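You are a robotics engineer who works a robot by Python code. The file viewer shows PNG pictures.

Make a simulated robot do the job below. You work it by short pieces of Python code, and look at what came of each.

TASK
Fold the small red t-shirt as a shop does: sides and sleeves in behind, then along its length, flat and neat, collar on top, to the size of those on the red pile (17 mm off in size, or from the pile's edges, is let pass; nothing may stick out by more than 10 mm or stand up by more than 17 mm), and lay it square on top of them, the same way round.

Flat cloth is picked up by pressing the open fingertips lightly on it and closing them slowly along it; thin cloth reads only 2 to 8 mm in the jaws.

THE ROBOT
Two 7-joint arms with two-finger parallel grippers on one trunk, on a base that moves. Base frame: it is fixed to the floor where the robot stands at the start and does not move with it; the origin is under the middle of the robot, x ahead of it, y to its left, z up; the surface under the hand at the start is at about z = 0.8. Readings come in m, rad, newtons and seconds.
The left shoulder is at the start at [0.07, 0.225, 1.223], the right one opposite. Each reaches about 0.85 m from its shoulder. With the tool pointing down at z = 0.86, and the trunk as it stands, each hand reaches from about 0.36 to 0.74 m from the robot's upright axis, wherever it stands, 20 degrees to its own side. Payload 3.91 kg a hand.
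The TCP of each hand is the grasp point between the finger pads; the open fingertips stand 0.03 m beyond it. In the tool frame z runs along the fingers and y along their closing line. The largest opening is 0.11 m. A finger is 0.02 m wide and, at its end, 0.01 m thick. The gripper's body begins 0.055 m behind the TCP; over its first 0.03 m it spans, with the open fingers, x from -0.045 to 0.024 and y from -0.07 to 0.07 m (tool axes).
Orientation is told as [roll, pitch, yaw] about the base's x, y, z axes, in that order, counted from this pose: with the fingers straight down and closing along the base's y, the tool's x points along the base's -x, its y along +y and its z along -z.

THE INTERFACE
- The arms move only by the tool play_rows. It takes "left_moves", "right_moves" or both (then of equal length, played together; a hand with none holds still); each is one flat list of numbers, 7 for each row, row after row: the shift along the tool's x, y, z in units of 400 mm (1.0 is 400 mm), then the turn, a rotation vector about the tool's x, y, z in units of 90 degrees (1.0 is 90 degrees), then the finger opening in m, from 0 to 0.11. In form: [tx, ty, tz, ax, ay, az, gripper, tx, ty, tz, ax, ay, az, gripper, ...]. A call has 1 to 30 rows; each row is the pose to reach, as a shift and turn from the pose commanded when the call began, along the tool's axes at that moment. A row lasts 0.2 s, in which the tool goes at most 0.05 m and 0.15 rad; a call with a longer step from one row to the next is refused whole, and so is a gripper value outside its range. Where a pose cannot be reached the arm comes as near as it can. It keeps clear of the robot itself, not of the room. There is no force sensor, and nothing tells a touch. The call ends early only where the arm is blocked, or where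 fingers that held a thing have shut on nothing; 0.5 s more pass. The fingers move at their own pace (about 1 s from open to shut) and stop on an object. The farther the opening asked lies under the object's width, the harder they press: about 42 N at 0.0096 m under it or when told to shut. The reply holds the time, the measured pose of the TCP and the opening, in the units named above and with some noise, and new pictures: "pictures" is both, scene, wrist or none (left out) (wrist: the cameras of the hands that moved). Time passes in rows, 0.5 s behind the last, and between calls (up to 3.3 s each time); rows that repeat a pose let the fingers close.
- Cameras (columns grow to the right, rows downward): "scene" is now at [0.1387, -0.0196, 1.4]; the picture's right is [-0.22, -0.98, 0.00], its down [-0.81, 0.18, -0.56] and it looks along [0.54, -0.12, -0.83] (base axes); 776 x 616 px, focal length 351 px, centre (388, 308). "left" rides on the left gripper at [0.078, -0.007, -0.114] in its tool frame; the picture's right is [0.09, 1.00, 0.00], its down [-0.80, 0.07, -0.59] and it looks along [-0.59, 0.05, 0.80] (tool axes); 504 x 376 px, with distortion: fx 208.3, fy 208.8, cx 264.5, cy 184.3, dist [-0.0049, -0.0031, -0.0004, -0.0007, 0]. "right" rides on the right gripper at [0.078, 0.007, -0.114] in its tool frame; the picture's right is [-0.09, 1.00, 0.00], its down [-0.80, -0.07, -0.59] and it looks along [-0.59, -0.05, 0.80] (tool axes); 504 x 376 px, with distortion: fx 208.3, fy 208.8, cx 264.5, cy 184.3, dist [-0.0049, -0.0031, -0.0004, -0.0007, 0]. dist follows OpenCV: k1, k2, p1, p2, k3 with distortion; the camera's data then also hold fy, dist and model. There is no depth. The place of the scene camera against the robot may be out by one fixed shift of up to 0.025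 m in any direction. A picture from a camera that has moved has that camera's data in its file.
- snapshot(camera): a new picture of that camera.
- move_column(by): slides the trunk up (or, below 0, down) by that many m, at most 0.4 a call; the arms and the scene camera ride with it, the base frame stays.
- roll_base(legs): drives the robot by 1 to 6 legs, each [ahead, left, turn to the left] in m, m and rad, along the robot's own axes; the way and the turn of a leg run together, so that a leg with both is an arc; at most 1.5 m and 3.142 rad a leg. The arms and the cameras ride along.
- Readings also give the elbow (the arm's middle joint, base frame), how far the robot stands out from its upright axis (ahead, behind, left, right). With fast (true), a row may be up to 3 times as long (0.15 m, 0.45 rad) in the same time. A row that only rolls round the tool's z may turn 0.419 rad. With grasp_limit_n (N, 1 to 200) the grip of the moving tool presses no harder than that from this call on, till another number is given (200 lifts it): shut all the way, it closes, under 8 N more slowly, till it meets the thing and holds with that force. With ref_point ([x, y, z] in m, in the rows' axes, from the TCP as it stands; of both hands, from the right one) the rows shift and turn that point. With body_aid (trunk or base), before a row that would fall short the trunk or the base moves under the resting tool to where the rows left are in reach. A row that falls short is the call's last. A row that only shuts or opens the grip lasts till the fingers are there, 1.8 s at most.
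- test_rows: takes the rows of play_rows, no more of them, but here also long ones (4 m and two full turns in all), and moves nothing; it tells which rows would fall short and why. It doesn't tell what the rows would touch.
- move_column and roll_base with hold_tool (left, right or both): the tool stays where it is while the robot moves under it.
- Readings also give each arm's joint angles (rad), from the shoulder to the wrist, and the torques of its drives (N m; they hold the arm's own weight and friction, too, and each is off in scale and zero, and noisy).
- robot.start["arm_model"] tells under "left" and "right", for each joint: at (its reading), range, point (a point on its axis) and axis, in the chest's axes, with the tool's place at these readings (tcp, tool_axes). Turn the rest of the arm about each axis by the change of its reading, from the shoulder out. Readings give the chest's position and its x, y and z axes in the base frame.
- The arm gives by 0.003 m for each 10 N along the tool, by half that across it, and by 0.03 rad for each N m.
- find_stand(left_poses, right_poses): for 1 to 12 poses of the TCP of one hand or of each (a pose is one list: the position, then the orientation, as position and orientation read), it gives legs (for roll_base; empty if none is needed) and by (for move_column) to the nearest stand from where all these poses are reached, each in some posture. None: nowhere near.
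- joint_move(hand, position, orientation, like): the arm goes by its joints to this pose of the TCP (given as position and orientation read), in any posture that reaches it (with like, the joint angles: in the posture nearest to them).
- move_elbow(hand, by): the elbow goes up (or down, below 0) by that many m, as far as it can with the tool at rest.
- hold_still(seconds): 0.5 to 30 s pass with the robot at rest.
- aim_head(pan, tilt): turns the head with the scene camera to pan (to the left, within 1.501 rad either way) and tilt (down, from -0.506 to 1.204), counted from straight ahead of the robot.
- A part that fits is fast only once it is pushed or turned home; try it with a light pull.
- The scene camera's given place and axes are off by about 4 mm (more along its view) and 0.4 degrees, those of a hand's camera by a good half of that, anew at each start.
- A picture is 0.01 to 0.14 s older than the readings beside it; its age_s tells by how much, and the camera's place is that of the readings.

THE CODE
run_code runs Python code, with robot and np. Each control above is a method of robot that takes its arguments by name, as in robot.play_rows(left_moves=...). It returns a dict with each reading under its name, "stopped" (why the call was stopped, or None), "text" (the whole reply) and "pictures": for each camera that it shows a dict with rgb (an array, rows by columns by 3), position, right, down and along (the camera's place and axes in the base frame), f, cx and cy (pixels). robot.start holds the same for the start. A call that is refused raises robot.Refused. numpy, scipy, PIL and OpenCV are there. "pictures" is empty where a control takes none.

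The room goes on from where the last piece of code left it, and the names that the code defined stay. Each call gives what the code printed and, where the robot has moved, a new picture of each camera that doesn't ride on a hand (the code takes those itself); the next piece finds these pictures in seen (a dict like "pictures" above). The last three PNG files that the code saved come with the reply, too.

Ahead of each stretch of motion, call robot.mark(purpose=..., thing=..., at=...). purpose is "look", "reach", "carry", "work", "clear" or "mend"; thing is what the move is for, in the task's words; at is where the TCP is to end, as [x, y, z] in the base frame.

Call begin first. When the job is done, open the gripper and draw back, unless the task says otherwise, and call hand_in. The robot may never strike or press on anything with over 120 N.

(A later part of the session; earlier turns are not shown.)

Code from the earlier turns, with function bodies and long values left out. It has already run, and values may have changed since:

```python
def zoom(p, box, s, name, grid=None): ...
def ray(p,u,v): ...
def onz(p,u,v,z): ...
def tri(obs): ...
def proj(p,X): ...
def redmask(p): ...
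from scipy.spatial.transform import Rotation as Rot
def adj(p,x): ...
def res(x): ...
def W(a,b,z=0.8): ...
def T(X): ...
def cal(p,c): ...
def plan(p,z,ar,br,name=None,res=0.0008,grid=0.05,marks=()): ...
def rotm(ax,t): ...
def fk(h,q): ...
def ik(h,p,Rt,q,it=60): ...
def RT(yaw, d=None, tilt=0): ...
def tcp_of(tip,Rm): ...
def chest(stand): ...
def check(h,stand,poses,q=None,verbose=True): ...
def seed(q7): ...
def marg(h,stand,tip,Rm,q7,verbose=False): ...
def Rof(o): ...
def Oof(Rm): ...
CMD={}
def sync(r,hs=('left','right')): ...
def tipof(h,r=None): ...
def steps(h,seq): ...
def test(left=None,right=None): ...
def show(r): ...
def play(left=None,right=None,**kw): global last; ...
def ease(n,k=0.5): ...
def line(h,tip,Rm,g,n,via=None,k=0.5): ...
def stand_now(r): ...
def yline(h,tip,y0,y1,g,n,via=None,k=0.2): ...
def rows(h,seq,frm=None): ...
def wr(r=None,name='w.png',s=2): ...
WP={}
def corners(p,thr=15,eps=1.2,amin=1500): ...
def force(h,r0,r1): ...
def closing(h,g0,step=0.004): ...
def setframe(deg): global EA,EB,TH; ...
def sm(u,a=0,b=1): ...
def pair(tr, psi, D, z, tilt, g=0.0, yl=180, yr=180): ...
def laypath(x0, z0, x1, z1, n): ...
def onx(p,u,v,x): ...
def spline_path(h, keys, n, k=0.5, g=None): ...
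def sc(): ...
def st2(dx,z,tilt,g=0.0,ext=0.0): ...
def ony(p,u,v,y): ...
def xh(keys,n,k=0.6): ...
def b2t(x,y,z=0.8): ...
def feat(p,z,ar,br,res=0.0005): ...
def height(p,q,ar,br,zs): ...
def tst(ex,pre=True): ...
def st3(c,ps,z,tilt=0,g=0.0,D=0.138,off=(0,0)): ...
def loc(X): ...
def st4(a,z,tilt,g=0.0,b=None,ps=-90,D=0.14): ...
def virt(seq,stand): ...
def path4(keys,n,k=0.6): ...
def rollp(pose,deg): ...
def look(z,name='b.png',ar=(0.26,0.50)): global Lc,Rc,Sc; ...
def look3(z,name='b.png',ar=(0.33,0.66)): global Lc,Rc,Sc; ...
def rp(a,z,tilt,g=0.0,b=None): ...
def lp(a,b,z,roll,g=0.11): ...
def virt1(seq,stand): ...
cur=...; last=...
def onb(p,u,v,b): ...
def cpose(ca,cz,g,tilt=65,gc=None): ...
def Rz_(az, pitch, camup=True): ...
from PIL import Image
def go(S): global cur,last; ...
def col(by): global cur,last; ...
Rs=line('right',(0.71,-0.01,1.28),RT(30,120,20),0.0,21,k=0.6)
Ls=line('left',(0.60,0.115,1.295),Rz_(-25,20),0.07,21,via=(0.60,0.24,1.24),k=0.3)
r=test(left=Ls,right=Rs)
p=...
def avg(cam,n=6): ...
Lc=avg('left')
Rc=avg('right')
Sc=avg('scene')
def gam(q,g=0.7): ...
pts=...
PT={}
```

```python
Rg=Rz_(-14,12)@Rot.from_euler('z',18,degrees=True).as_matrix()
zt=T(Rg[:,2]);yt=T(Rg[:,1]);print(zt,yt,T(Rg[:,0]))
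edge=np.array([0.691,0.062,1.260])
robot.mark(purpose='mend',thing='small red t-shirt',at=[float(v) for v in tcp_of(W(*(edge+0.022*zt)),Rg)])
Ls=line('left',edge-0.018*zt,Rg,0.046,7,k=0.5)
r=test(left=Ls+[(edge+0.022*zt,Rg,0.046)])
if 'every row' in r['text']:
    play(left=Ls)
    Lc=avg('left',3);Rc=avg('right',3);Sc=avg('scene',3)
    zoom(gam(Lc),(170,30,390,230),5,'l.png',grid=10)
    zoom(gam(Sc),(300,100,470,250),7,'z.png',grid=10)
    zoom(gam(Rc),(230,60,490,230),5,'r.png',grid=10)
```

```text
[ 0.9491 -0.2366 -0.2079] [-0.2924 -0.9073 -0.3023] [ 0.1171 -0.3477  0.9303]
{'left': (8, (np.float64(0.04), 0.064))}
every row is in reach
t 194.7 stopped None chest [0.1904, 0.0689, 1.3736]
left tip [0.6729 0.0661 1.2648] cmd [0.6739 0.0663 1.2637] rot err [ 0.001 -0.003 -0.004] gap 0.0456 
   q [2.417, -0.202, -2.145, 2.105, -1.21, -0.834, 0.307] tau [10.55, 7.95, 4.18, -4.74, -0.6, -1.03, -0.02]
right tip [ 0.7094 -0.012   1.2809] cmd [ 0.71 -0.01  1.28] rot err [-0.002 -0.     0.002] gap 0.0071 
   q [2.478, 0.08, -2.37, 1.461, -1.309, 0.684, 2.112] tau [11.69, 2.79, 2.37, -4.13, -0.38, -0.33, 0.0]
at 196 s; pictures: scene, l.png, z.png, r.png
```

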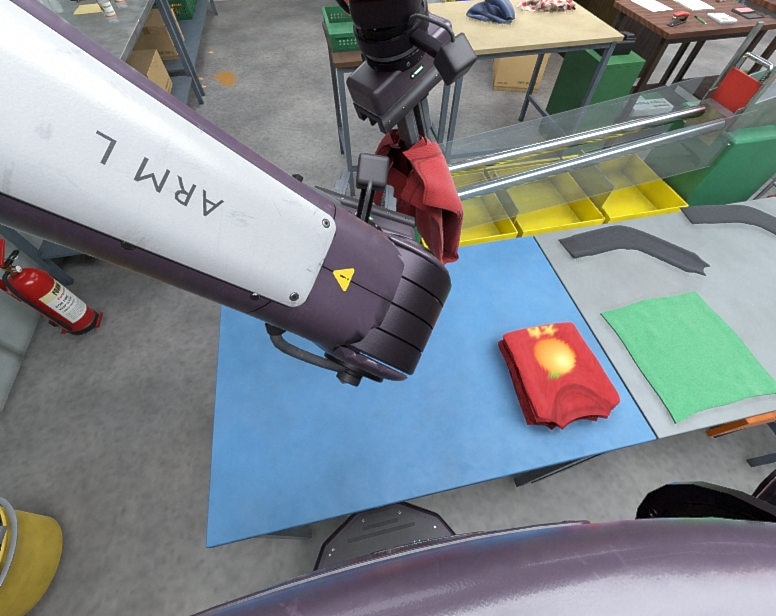

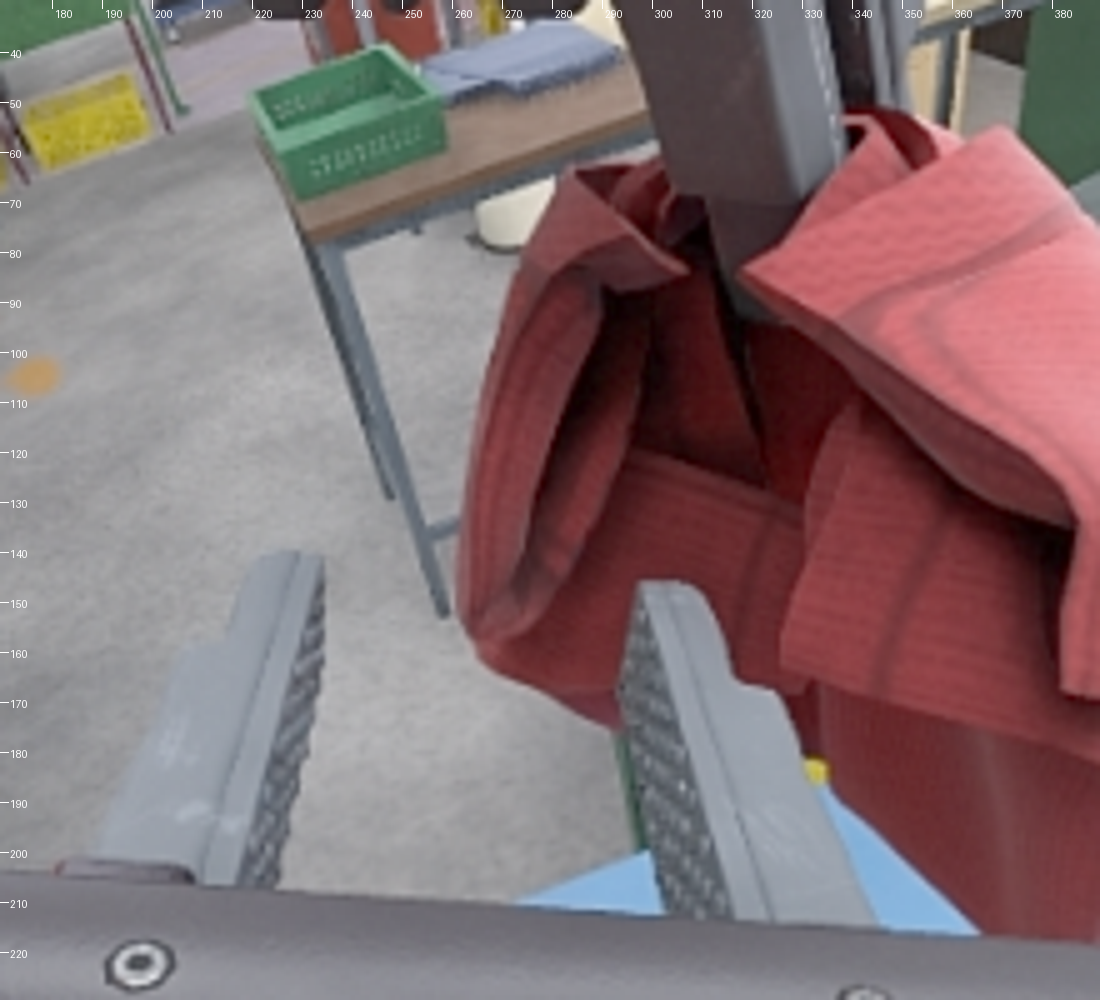

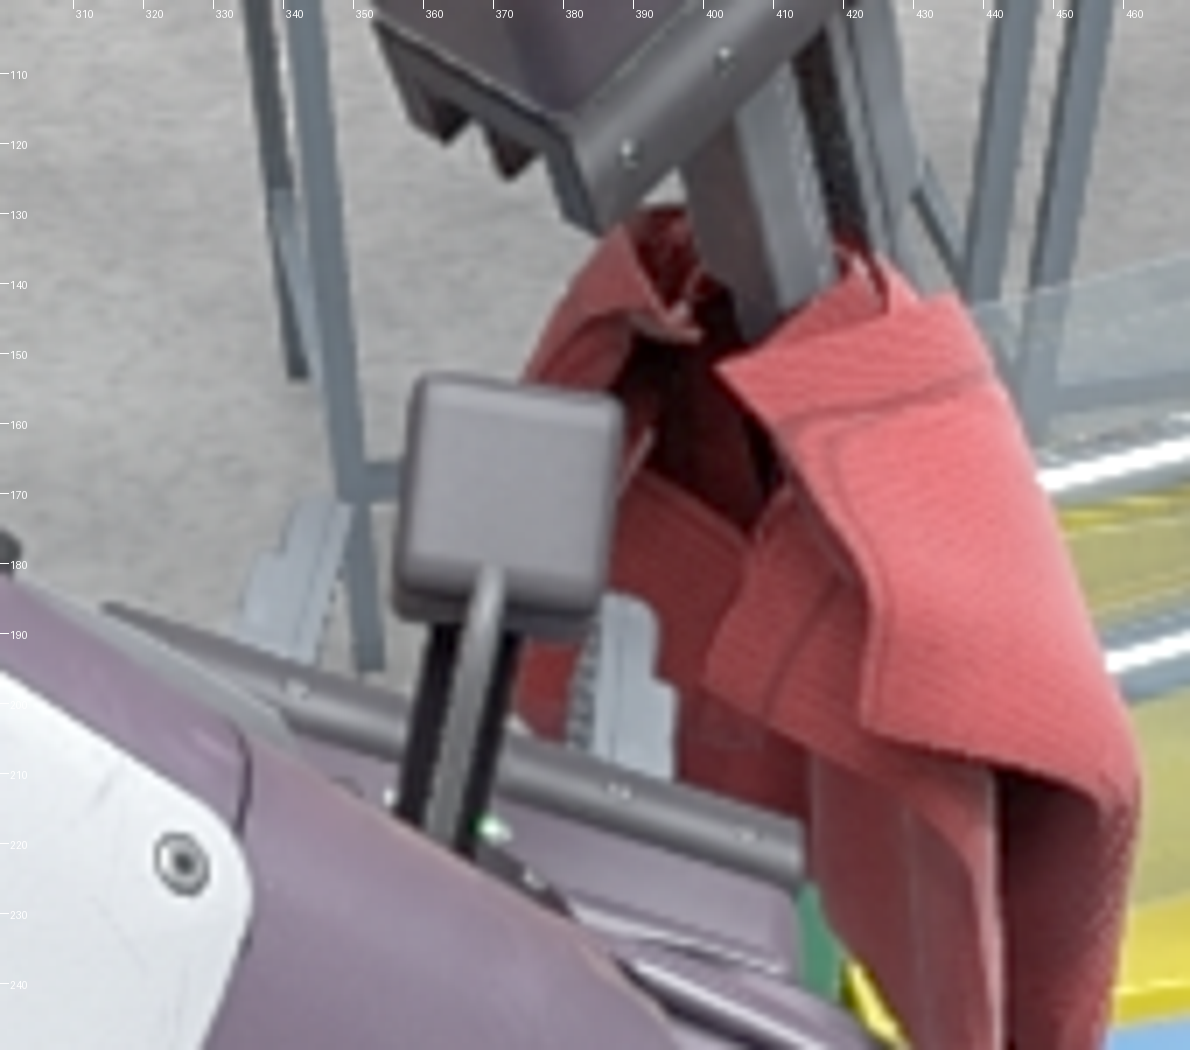

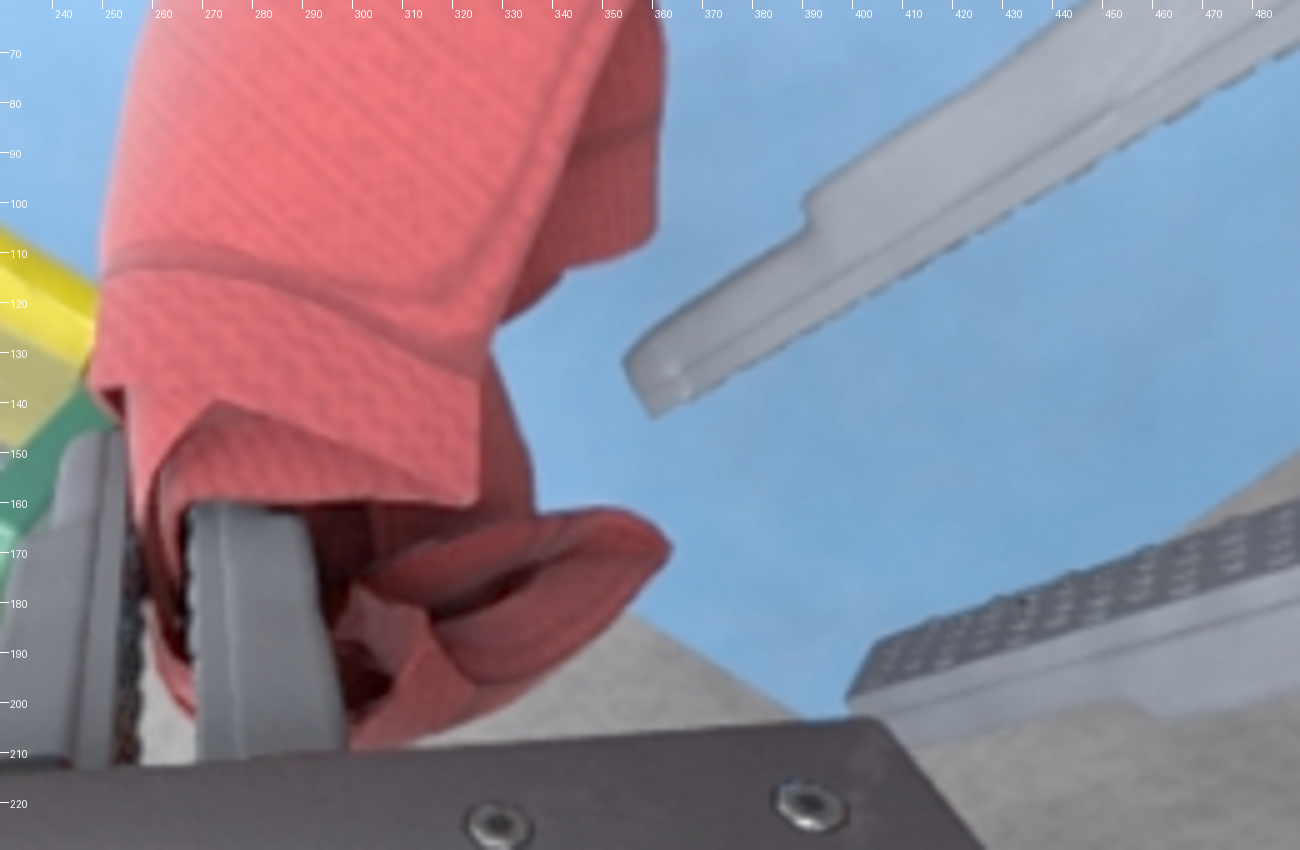

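```python
t0=tipof('left');t1=edge+0.022*zt+0.005*yt
Ls=[(t0+0.012*zt+0.005*yt,Rg,0.046),(t0+0.028*zt+0.005*yt,Rg,0.046),(t1-0.002*zt,Rg,0.046),(t1,Rg,0.0),(t1,Rg,0.0)]
play(left=Ls)
Lc=avg('left',3);Rc=avg('right',3)
zoom(gam(Lc),(170,0,390,220),5,'l.png',grid=10)
zoom(gam(Rc),(230,60,490,230),5,'r.png',grid=10)
```

```text
t 197.6 stopped None chest [0.1908, 0.0689, 1.374]
left tip [0.7096 0.0527 1.2546] cmd [0.7104 0.0523 1.2539] rot err [ 0.003 -0.002 -0.002] gap 0.0032 
   q [2.279, -0.133, -2.161, 1.967, -1.091, -0.904, 0.052] tau [12.11, 6.9, 5.82, -4.4, -0.32, -1.03, -0.02]
right tip [ 0.7095 -0.0118  1.2808] cmd [ 0.71 -0.01  1.28] rot err [-0.002 -0.     0.002] gap 0.0071 
   q [2.478, 0.082, -2.368, 1.463, -1.309, 0.684, 2.114] tau [12.08, 3.12, 2.46, -3.86, -0.44, -0.37, 0.01]
at 198 s; pictures: scene, l.png, r.png
```

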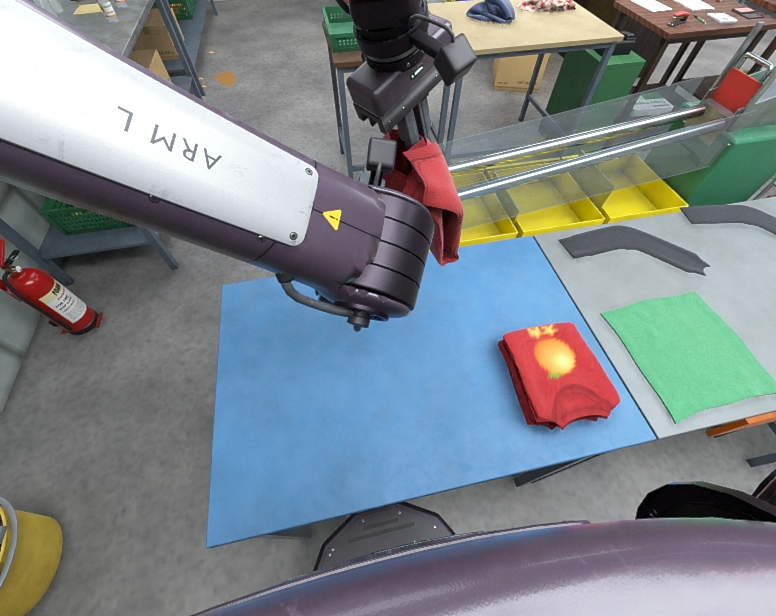

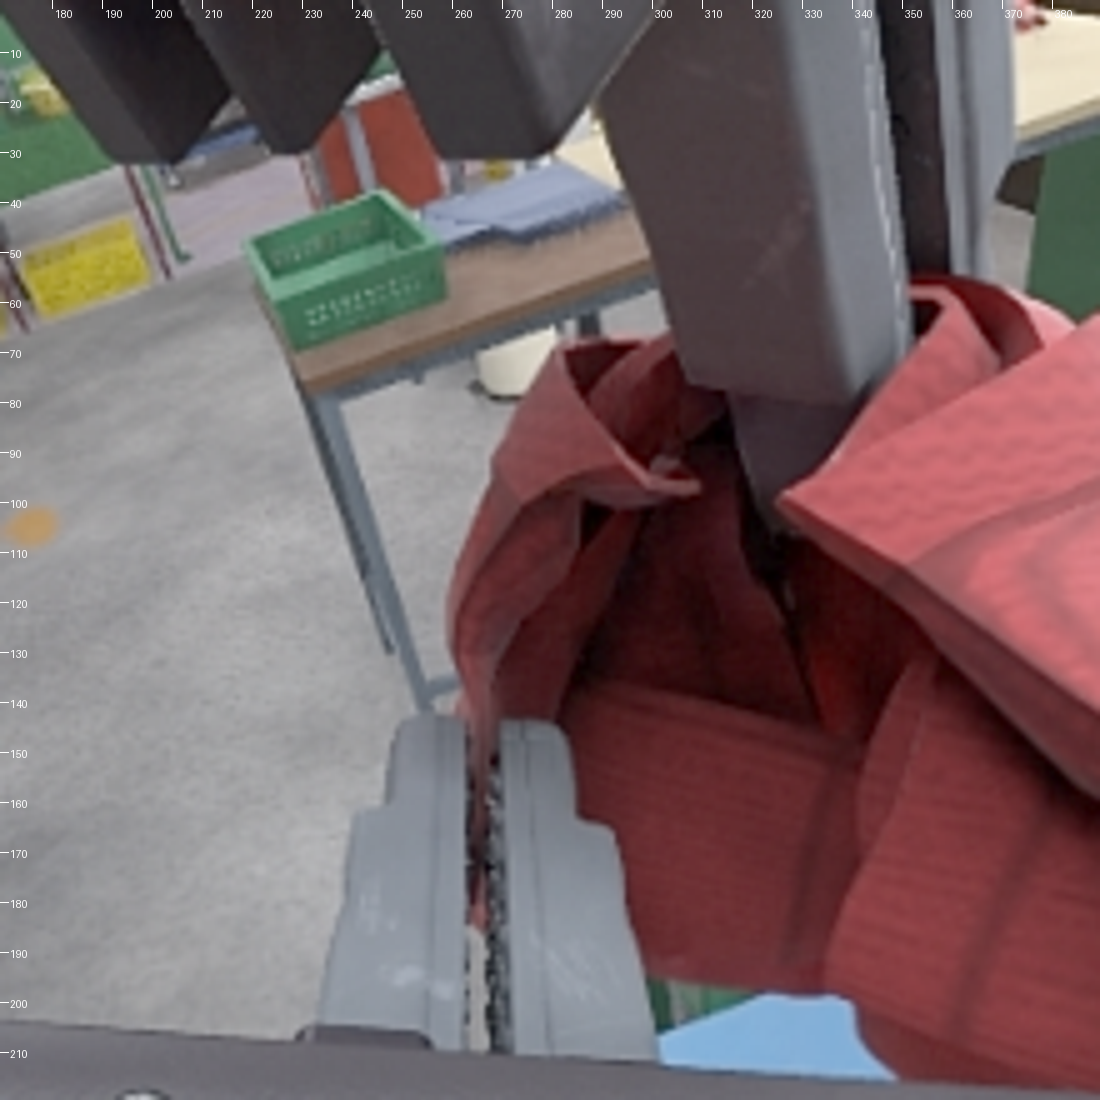

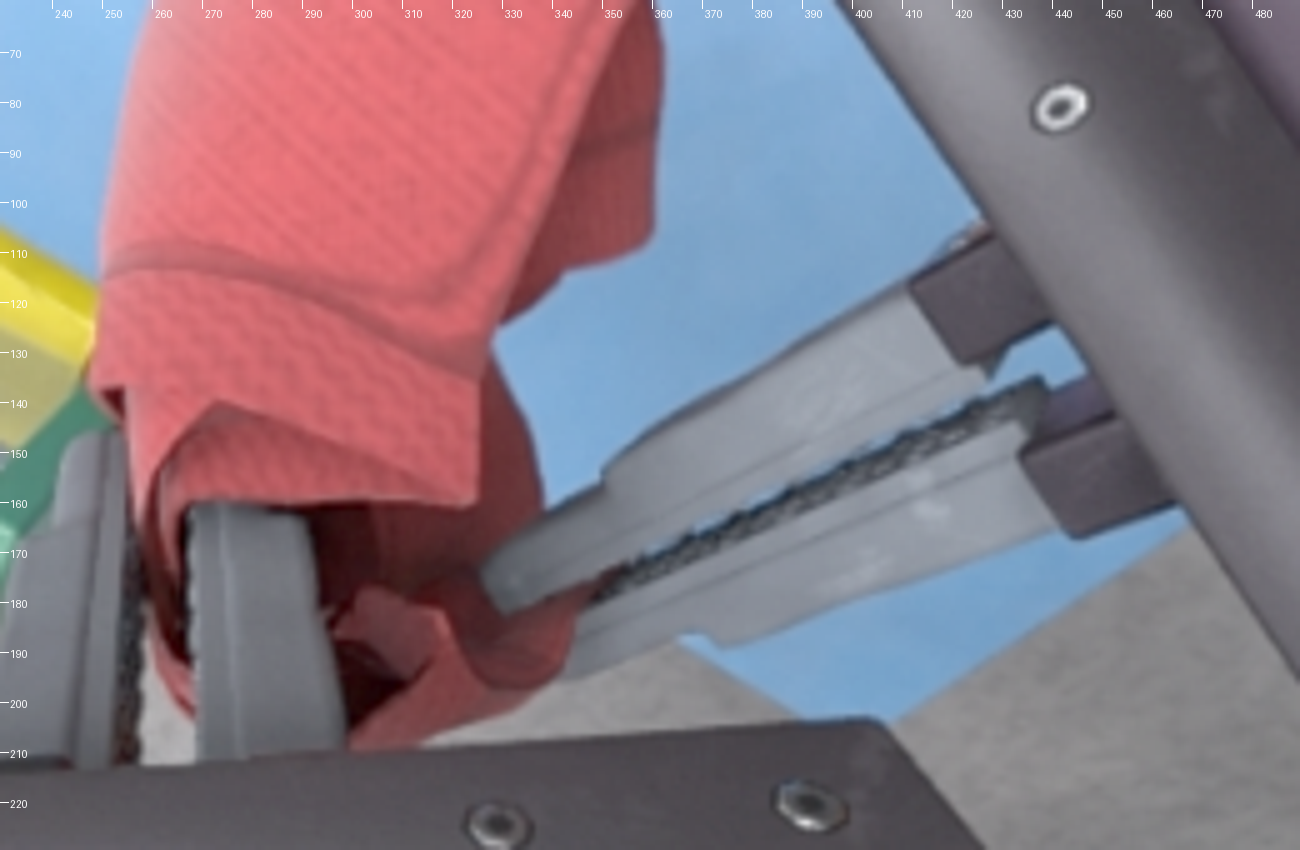

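```python
tr=tipof('right');Rr=CMD['right'][1];zr=T(Rr[:,2]);tl=tipof('left')
R1=[(tr-zr*0.002,Rr,0.045),(tr-zr*0.005,Rr,0.045),(tr-zr*0.012+[0,-0.004,0],Rr,0.045),(tr-zr*0.02+[0.004,-0.012,0],Rr,0.045)]
L1=[(tl+[0,0.001*i,-0.001*i],Rg,0.0) for i in range(1,5)]
Rs=spline_path('right',[(tr-zr*0.02+[0.004,-0.012,0],Rr,0.045),(np.array([0.715,-0.07,1.295]),RT(45,120,5),0.06),(np.array([0.68,-0.13,1.19]),RT(75,-90,30),0.07),(np.array([0.64,-0.09,1.06]),RT(90,-90,50),0.07)],24,k=0.5)
Rs=[q for q in Rs[1:]]
RL=RT(-90,90,50)
Ls=line('left',(0.66,0.16,1.36),RL,0.0,len(Rs),via=(0.69,0.17,1.25),k=0.45)
Ls=[(t+[0,0.004,-0.004],R_,g) for t,R_,g in Ls]
r=test(left=L1+Ls,right=R1+Rs)
print([tuple(q[0].round(3)) for q in (R1+Rs)[:8]])
q=check('left',cur,[('end',Ls[-1][0],RL)],np.array(last['left_joint angles']))
```

```text
{'left': (27, (np.float64(0.01), 0.155)), 'right': (27, (np.float64(0.021), 0.101))}
every row is in reach
[(np.float64(0.71), np.float64(-0.009), np.float64(1.282)), (np.float64(0.709), np.float64(-0.009), np.float64(1.285)), (np.float64(0.708), np.float64(-0.01), np.float64(1.291)), (np.float64(0.711), np.float64(-0.016), np.float64(1.299)), (np.float64(0.711), np.float64(-0.019), np.float64(1.299)), (np.float64(0.712), np.float64(-0.027), np.float64(1.299)), (np.float64(0.713), np.float64(-0.039), np.float64(1.298)), (np.float64(0.714), np.float64(-0.052), np.float64(1.297))]
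l end err 0.000 0.00 q [ 1.96  0.81 -1.55  1.66 -0.98  0.77  1.28] marg 0.48 j5 elb [0.42 0.56 1.46]
at 198 s; pictures: scene
```

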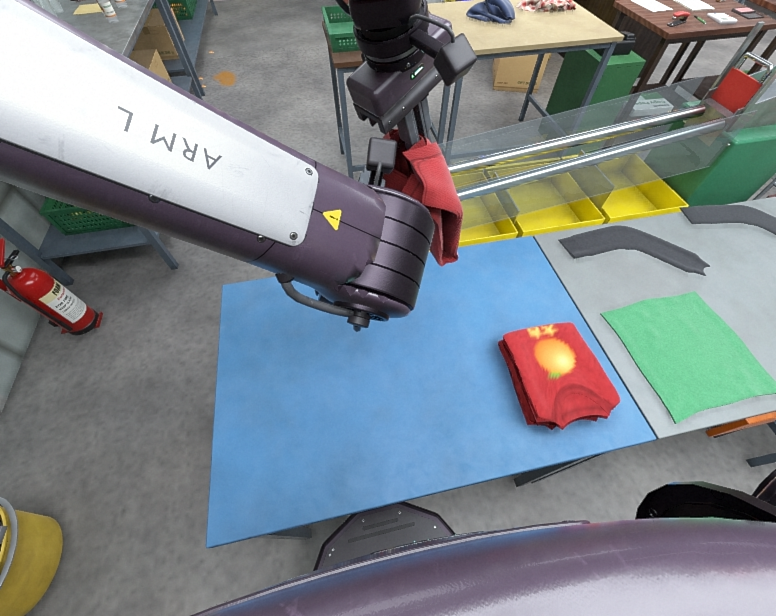

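```python
R1=[(t,R_,0.034) for t,R_,g in R1]
Rs=[(t,R_,0.04 if i<4 else g) for i,(t,R_,g) in enumerate(Rs)]
Ls=line('left',(0.66,0.16,1.36),RL,0.0,len(Rs),via=(0.69,0.17,1.25),k=0.28)
Ls=[(t+[0,0.004,-0.004],R_,g) for t,R_,g in Ls]
print(steps('left',L1+Ls))
robot.mark(purpose='mend',thing='small red t-shirt',at=[float(v) for v in tcp_of(W(*Ls[-1][0]),RL)])
play(left=L1+Ls,right=R1+Rs)
Sc=avg('scene',2);Rc=avg('right',2);Lc=avg('left',2)
zoom(gam(Sc,0.8),(200,40,480,400),3,'z.png',grid=20)
Image.fromarray(Rc['rgb']).resize((1008,752),Image.LANCZOS).save('r.png')
Image.fromarray(Lc['rgb']).resize((1008,752),Image.LANCZOS).save('l.png')
```

```text
(np.float64(0.0092), 0.144)
t 204.8 stopped None chest [0.1906, 0.0688, 1.3729]
left tip [0.6593 0.1645 1.3563] cmd [0.66  0.164 1.356] rot err [-0.001 -0.003 -0.004] gap 0.0032 
   q [1.873, 0.801, -1.401, 1.646, -1.108, 0.726, 1.22] tau [14.41, -1.1, 12.29, -1.78, 0.99, 0.22, 0.07]
right tip [ 0.6405 -0.0903  1.0612] cmd [ 0.64 -0.09  1.06] rot err [ 0.002 -0.004 -0.005] gap 0.0702 
   q [1.731, 1.176, -2.129, 1.62, -0.654, 0.799, 0.67] tau [10.27, -2.31, 6.25, 0.61, 0.76, 0.49, 0.01]
at 205 s; pictures: scene, z.png, r.png, l.png
```

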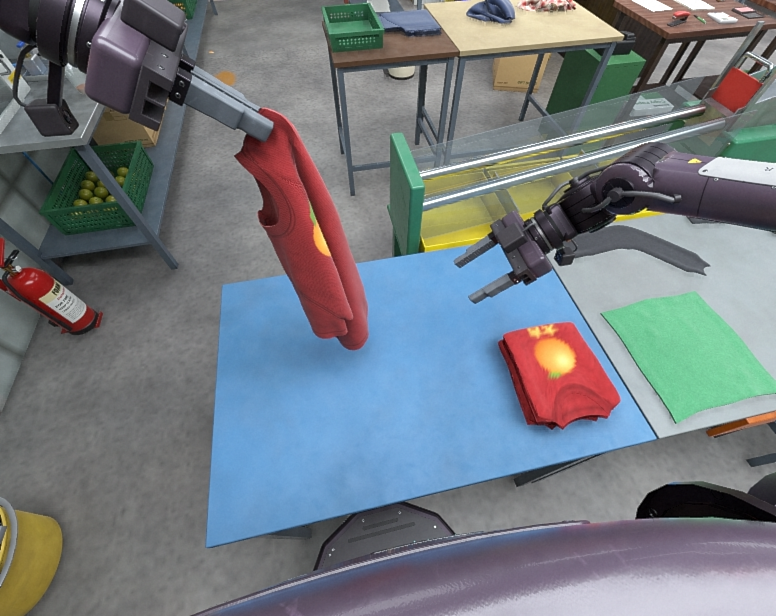

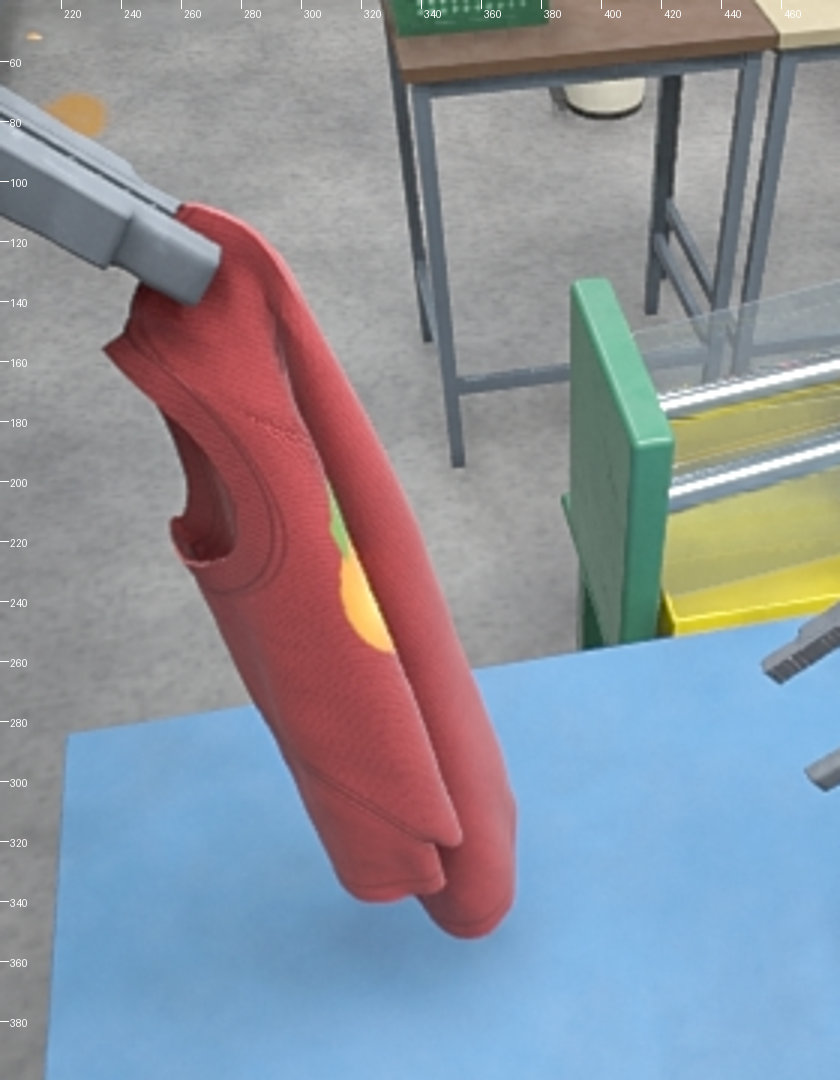

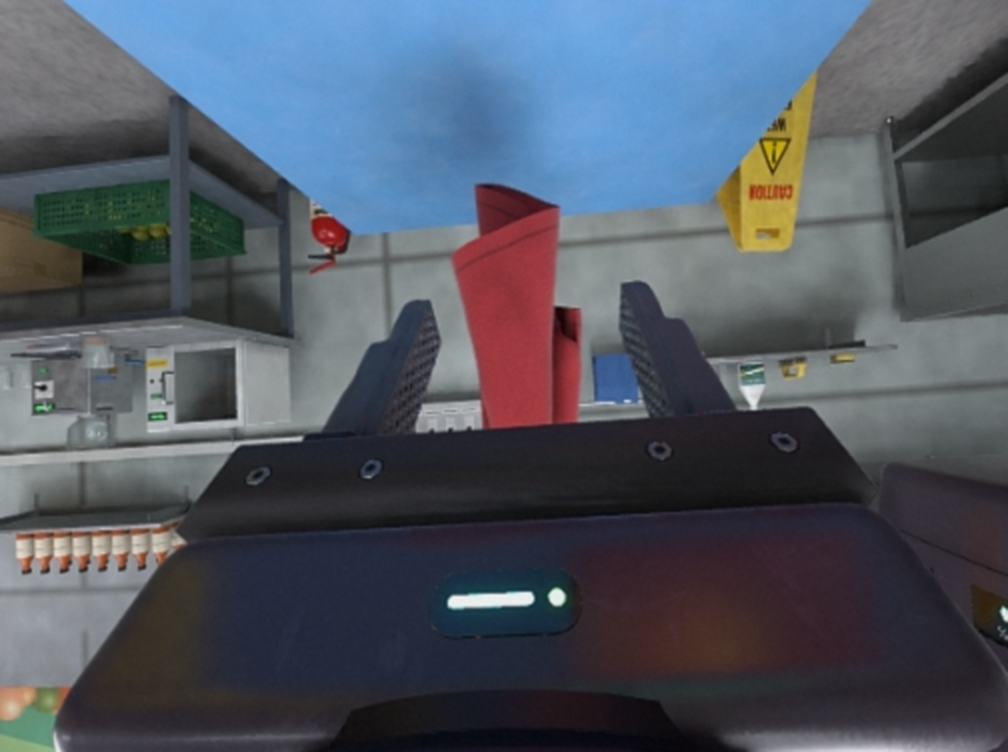

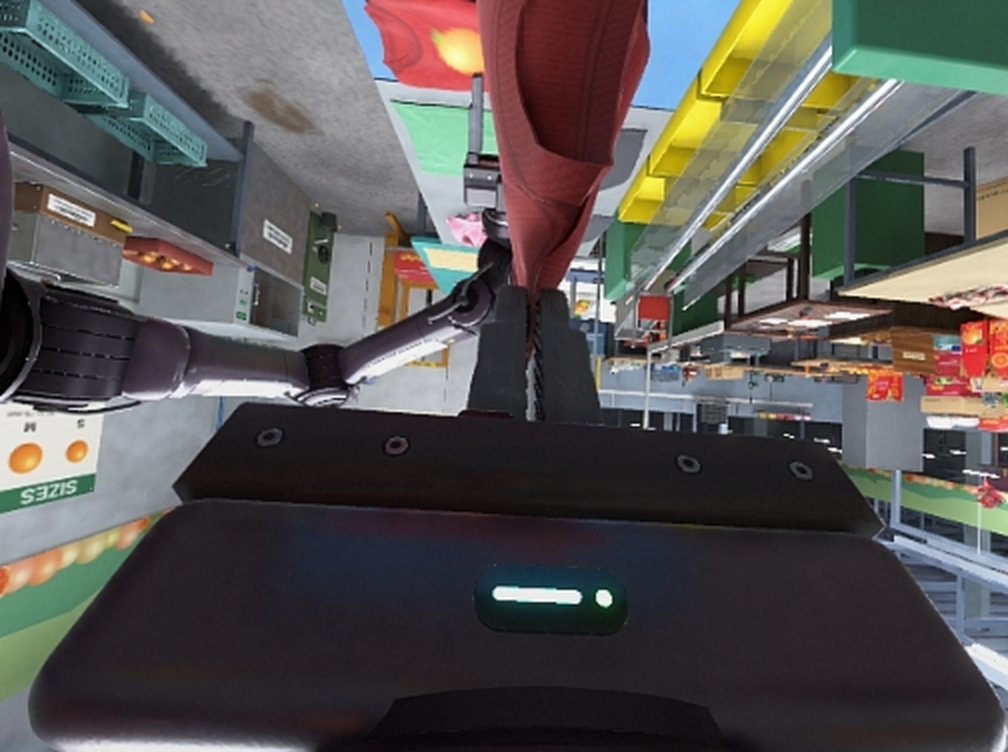

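```python
Sc=avg('scene',4);Rc=avg('right',4)
zoom(gam(Sc,0.8),(300,240,390,360),8,'z.png',grid=10)
zoom(gam(Rc,0.8),(210,80,310,220),7,'r.png',grid=10)
for k,o in {'c1':[(Rc,226.5,129),(Sc,370.5,305)],'fold':[(Rc,279,103),(Sc,357,351)],'sleeve':[(Rc,289,154),(Sc,325,339)]}.items():
    x,e=tri(o);print(k,T(x).round(3),e)
for b in(0.08,0.1,0.12,0.14,0.16): 
    X=onb(Rc,226.5,129,b);print(X.round(3),proj(Sc,W(*X)))
```

```text
c1 [0.698 0.072 0.975] [0.0092, 0.0092]
fold [0.617 0.115 0.926] [0.0, 0.0]
sleeve [0.605 0.166 1.011] [0.0029, 0.0029]
[0.707 0.08  0.978] [[365.039  296.6713]]
[0.711 0.1   0.971] [[355.1212 298.6141]]
[0.716 0.12  0.964] [[345.367  300.5249]]
[0.72  0.14  0.957] [[335.7722 302.4045]]
[0.725 0.16  0.95 ] [[326.333  304.2535]]
at 207 s; pictures: z.png, r.png
```

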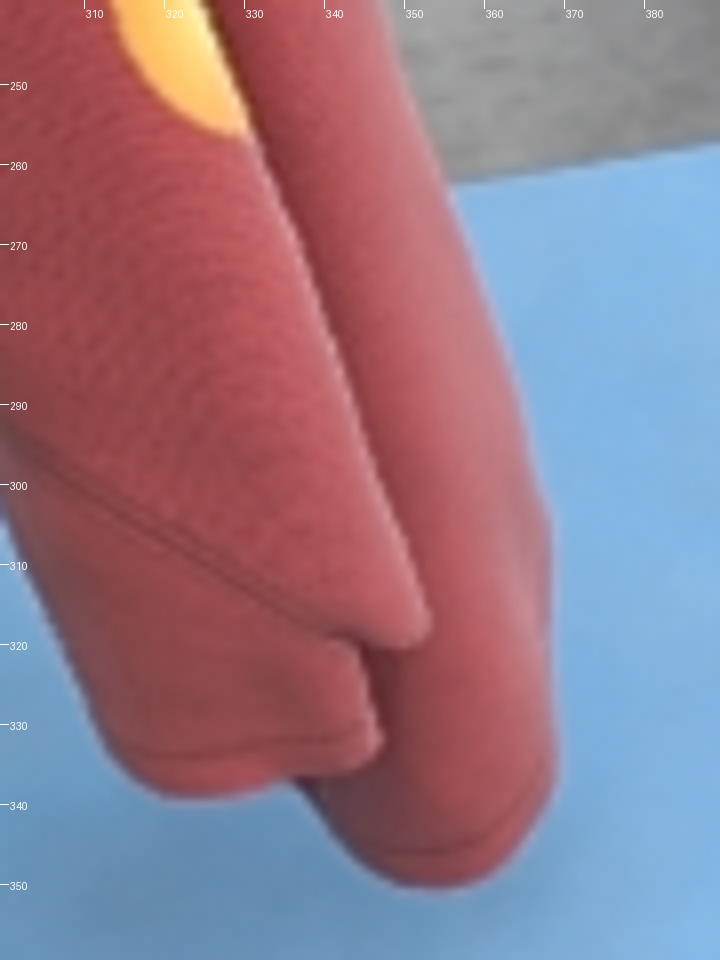

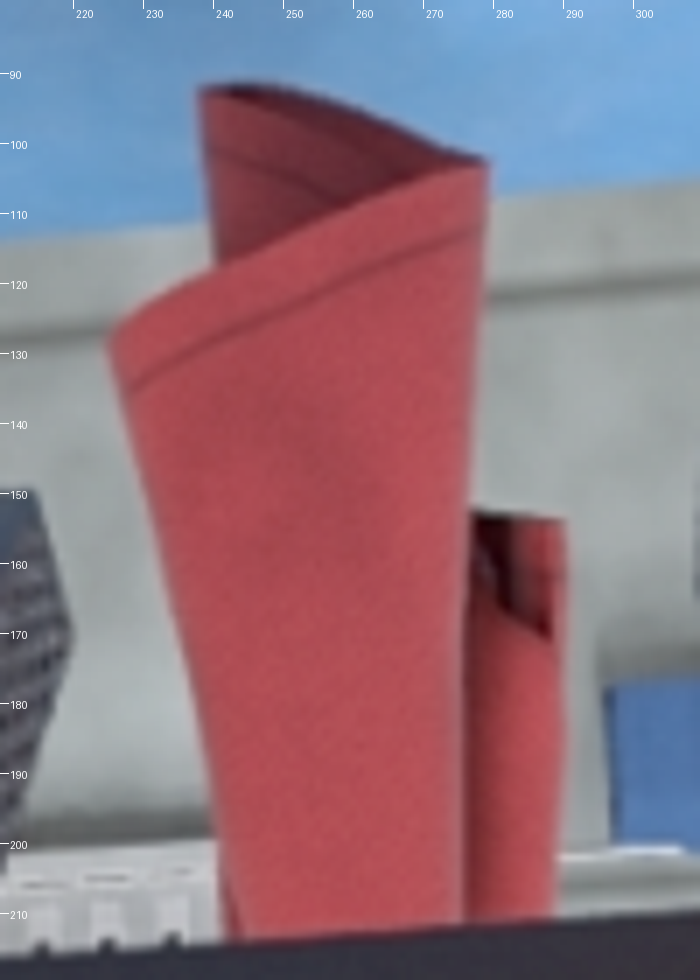

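```python
ql=np.array(last['left_joint angles']);qr=np.array(last['right_joint angles'])
for rot,tl_,a in[(-50,50,0.62),(-50,40,0.62),(-60,45,0.60),(-70,45,0.58),(-40,50,0.62)]:
    check('left',cur,[(str((rot,tl_,a)),np.array([a,0.18,1.356]),RT(-90+rot,90+rot,tl_))],ql.copy())
for az,pt in[(120,20),(120,35),(110,20),(130,30),(105,25)]:
    check('right',cur,[(str((az,pt)),np.array([0.58,0.105,0.99]),Rz_(az,pt,False))],qr.copy())
```

```text
l (-50, 50, 0.62) err 0.000 0.00 q [ 2.31  0.36 -2.33  1.29 -0.44  1.7   0.84] marg 0.23 j3 elb [0.44 0.45 1.56]
l (-50, 40, 0.62) err 0.000 0.00 q [ 2.43  0.25 -2.4   1.3  -0.73  1.64  0.55] marg 0.17 j3 elb [0.42 0.42 1.59]
l (-60, 45, 0.6) err 0.000 0.00 q [ 2.39  0.29 -2.42  1.34 -0.22  1.74  0.88] marg 0.14 j3 elb [0.43 0.43 1.58]
l (-70, 45, 0.58) err 0.000 0.00 q [ 2.34  0.3  -2.41  1.35  0.31  1.81  1.27] marg 0.16 j3 elb [0.44 0.44 1.57]
l (-40, 50, 0.62) err 0.000 0.00 q [ 2.28  0.43 -2.18  1.33 -0.93  1.55  0.58] marg 0.39 j3 elb [0.44 0.47 1.55]
r (120, 20) err 0.000 0.00 q [ 1.23  0.56 -1.84  1.18 -0.81  1.11  0.25] marg 0.66 j5 elb [ 0.47 -0.23  1.28]
r (120, 35) err 0.000 0.00 q [ 1.28  0.62 -1.76  1.37 -0.92  0.78  0.31] marg 0.54 j5 elb [ 0.47 -0.25  1.3 ]
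r (110, 20) err 0.000 0.00 q [ 1.12  0.73 -1.72  1.37 -0.64  0.93  0.44] marg 0.82 j5 elb [ 0.44 -0.27  1.27]
r (130, 30) err 0.000 0.00 q [ 1.36  0.43 -1.94  1.12 -1.01  1.06  0.08] marg 0.46 j5 elb [ 0.5  -0.2   1.31]
r (105, 25) err 0.000 0.00 q [ 1.1   0.81 -1.67  1.5  -0.62  0.76  0.53] marg 0.85 j5 elb [ 0.42 -0.29  1.27]
at 207 s; pictures: none, as the robot has not moved
```

```python
RL2=RT(-135,45,45);RR2=Rz_(125,22,False)
Ls=line('left',(0.62,0.18,1.356),RL2,0.0,14,k=1.0)
zr=T(RR2[:,2]);c1=np.array([0.596,0.088,0.985])
Rs=line('right',c1-0.07*zr,RR2,0.07,14,k=0.7)
robot.mark(purpose='mend',thing='small red t-shirt',at=[float(v) for v in tcp_of(W(*(c1+0.02*zr)),RR2)])
r=test(left=Ls,right=Rs)
if 'every row' in r['text']:
    play(left=Ls,right=Rs)
    for i in range(6):
        Rc=cal(robot.snapshot(camera='right')['pictures']['right'],'right');Sc=sc()
    zoom(gam(Sc,0.8),(260,200,460,400),5,'z.png',grid=10)
    zoom(gam(Rc,0.8),(150,40,370,230),5,'r.png',grid=10)
```

```text
{'left': (14, (np.float64(0.0029), 0.088)), 'right': (14, (np.float64(0.0137), 0.068))}
every row is in reach
t 210.1 stopped None chest [0.1919, 0.0686, 1.3741]
left tip [0.6195 0.1806 1.3572] cmd [0.62  0.18  1.356] rot err [ 0.002  0.001 -0.   ] gap 0.0032 
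   q [2.374, 0.291, -2.306, 1.278, -1.016, 1.635, 0.375] tau [15.66, 1.4, 7.91, -6.88, 0.21, 0.66, 0.02]
right tip [0.6335 0.0347 1.0121] cmd [0.6332 0.0348 1.0112] rot err [ 0.002 -0.006 -0.003] gap 0.0702 
   q [1.463, 0.489, -2.255, 1.004, -0.422, 1.452, 0.461] tau [14.47, 0.87, 4.35, -0.59, 0.41, 0.69, 0.0]
at 211 s; pictures: scene, z.png, r.png
```

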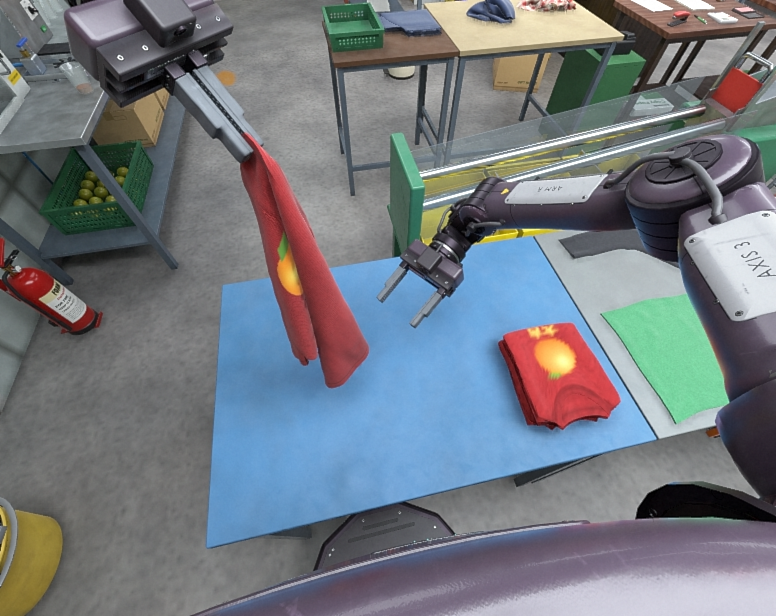

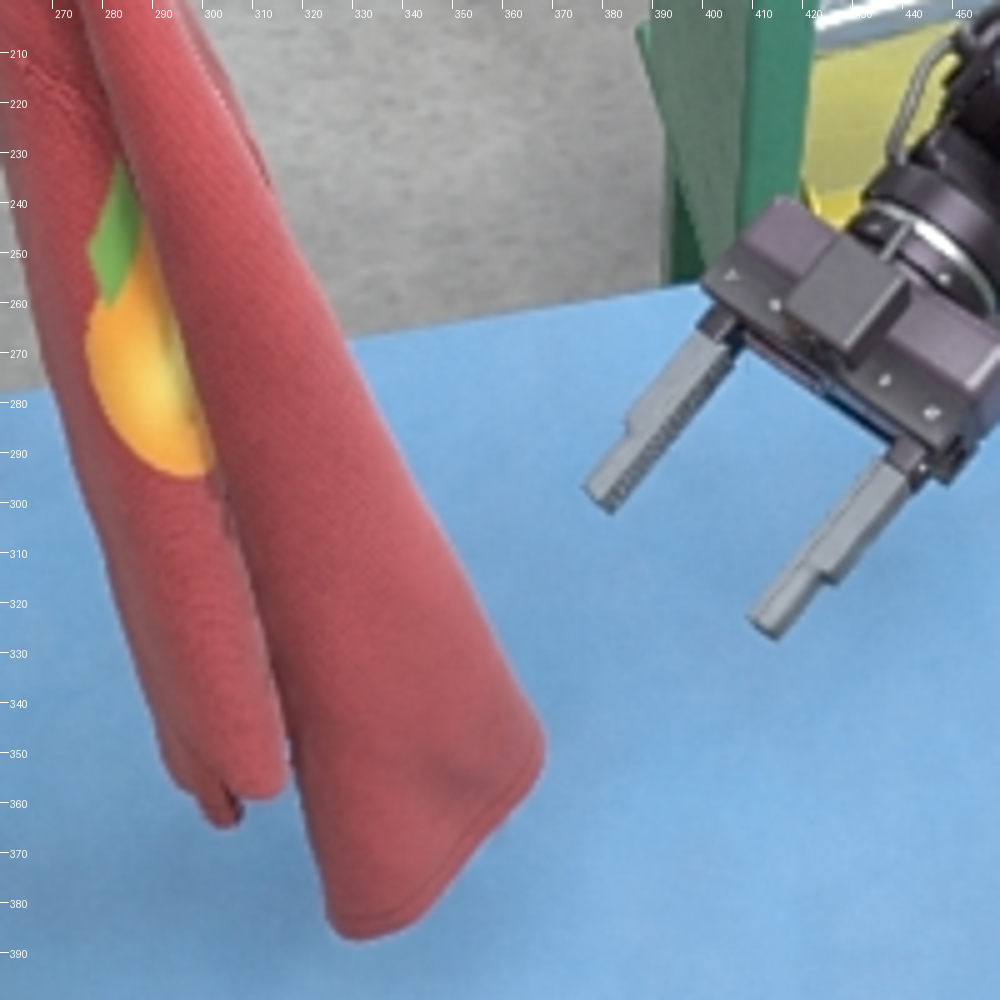

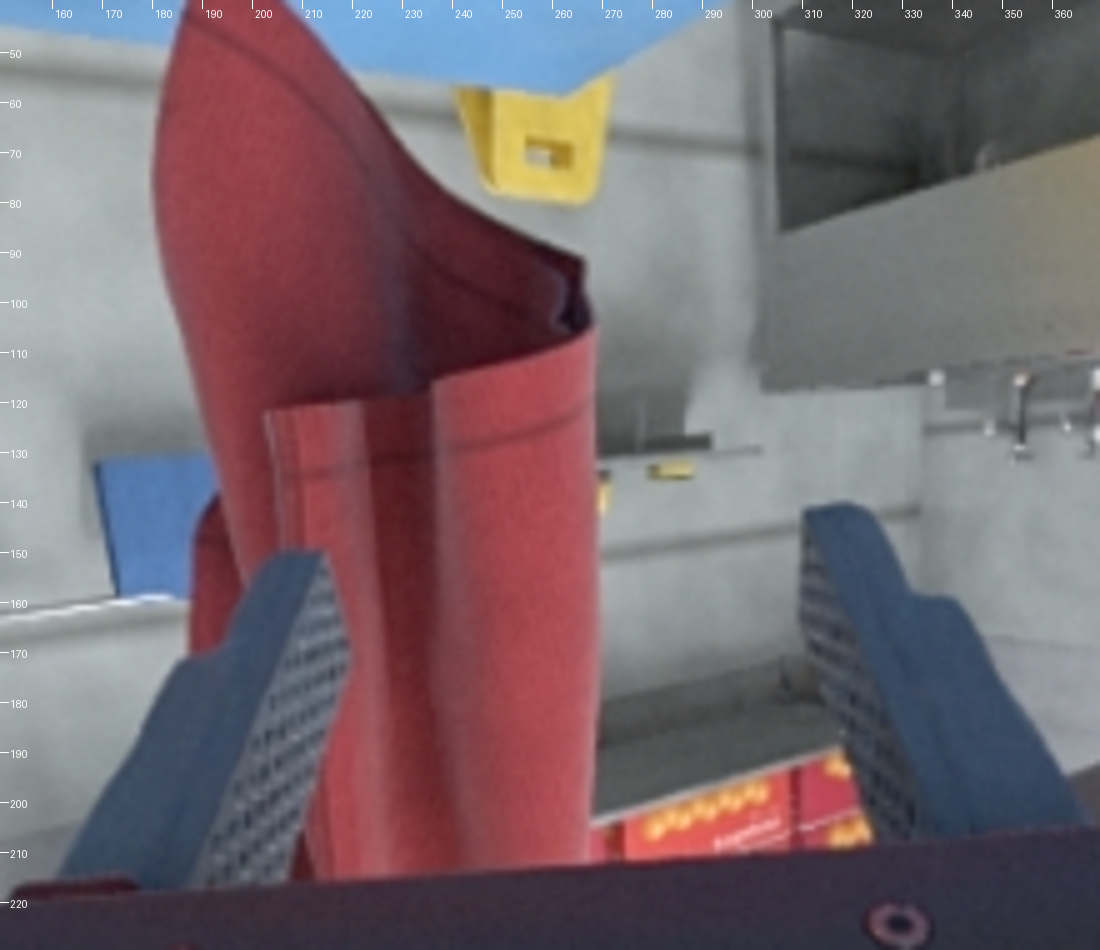

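```python
x,e=tri([(Rc,236,115.5),(Sc,367,353)]);print(T(x).round(3),e)
def ray_pts(p,u,v,ds):
    o,d=ray(p,u,v);d=d/np.linalg.norm(d);return [T(o+d*k) for k in ds]
for X in ray_pts(Rc,203,121,[0.17,0.19,0.21,0.23,0.25]): print(X.round(3),proj(Sc,W(*X)).round(0))
for X in ray_pts(Rc,236,115.5,[0.17,0.19,0.21,0.23,0.25]): print('b',X.round(3),proj(Sc,W(*X)).round(0))
ims=[]
for i in range(8):
    q=robot.snapshot(camera='right');pr=q['pictures']['right'];ims.append(Image.fromarray(gam(pr,0.8)['rgb']).crop((160,10,290,190)).resize((390,540),Image.LANCZOS));print(q.get('clock'),end=' ')
    Lw=robot.snapshot(camera='left')['pictures']['left']
im=Image.new('RGB',(390*4,1080))
for i,k in enumerate(ims): im.paste(k,(i%4*390,i//4*540))
im.save('m.png');Image.fromarray(Lw['rgb']).resize((1008,752),Image.LANCZOS).save('l.png')
```

```text
[0.604 0.105 0.968] [0.0158, 0.0158]
[0.671 0.059 0.982] [[379. 309.]]
[0.665 0.078 0.981] [[370. 313.]]
[0.659 0.097 0.98 ] [[361. 318.]]
[0.653 0.116 0.978] [[352. 323.]]
[0.647 0.135 0.977] [[342. 328.]]
b [0.647 0.05  0.98 ] [[386. 318.]]
b [0.639 0.068 0.978] [[378. 324.]]
b [0.63  0.086 0.977] [[370. 330.]]
b [0.621 0.103 0.975] [[361. 336.]]
b [0.613 0.121 0.974] [[352. 343.]]
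None None None None None None None None
at 211 s; pictures: m.png, l.png
```

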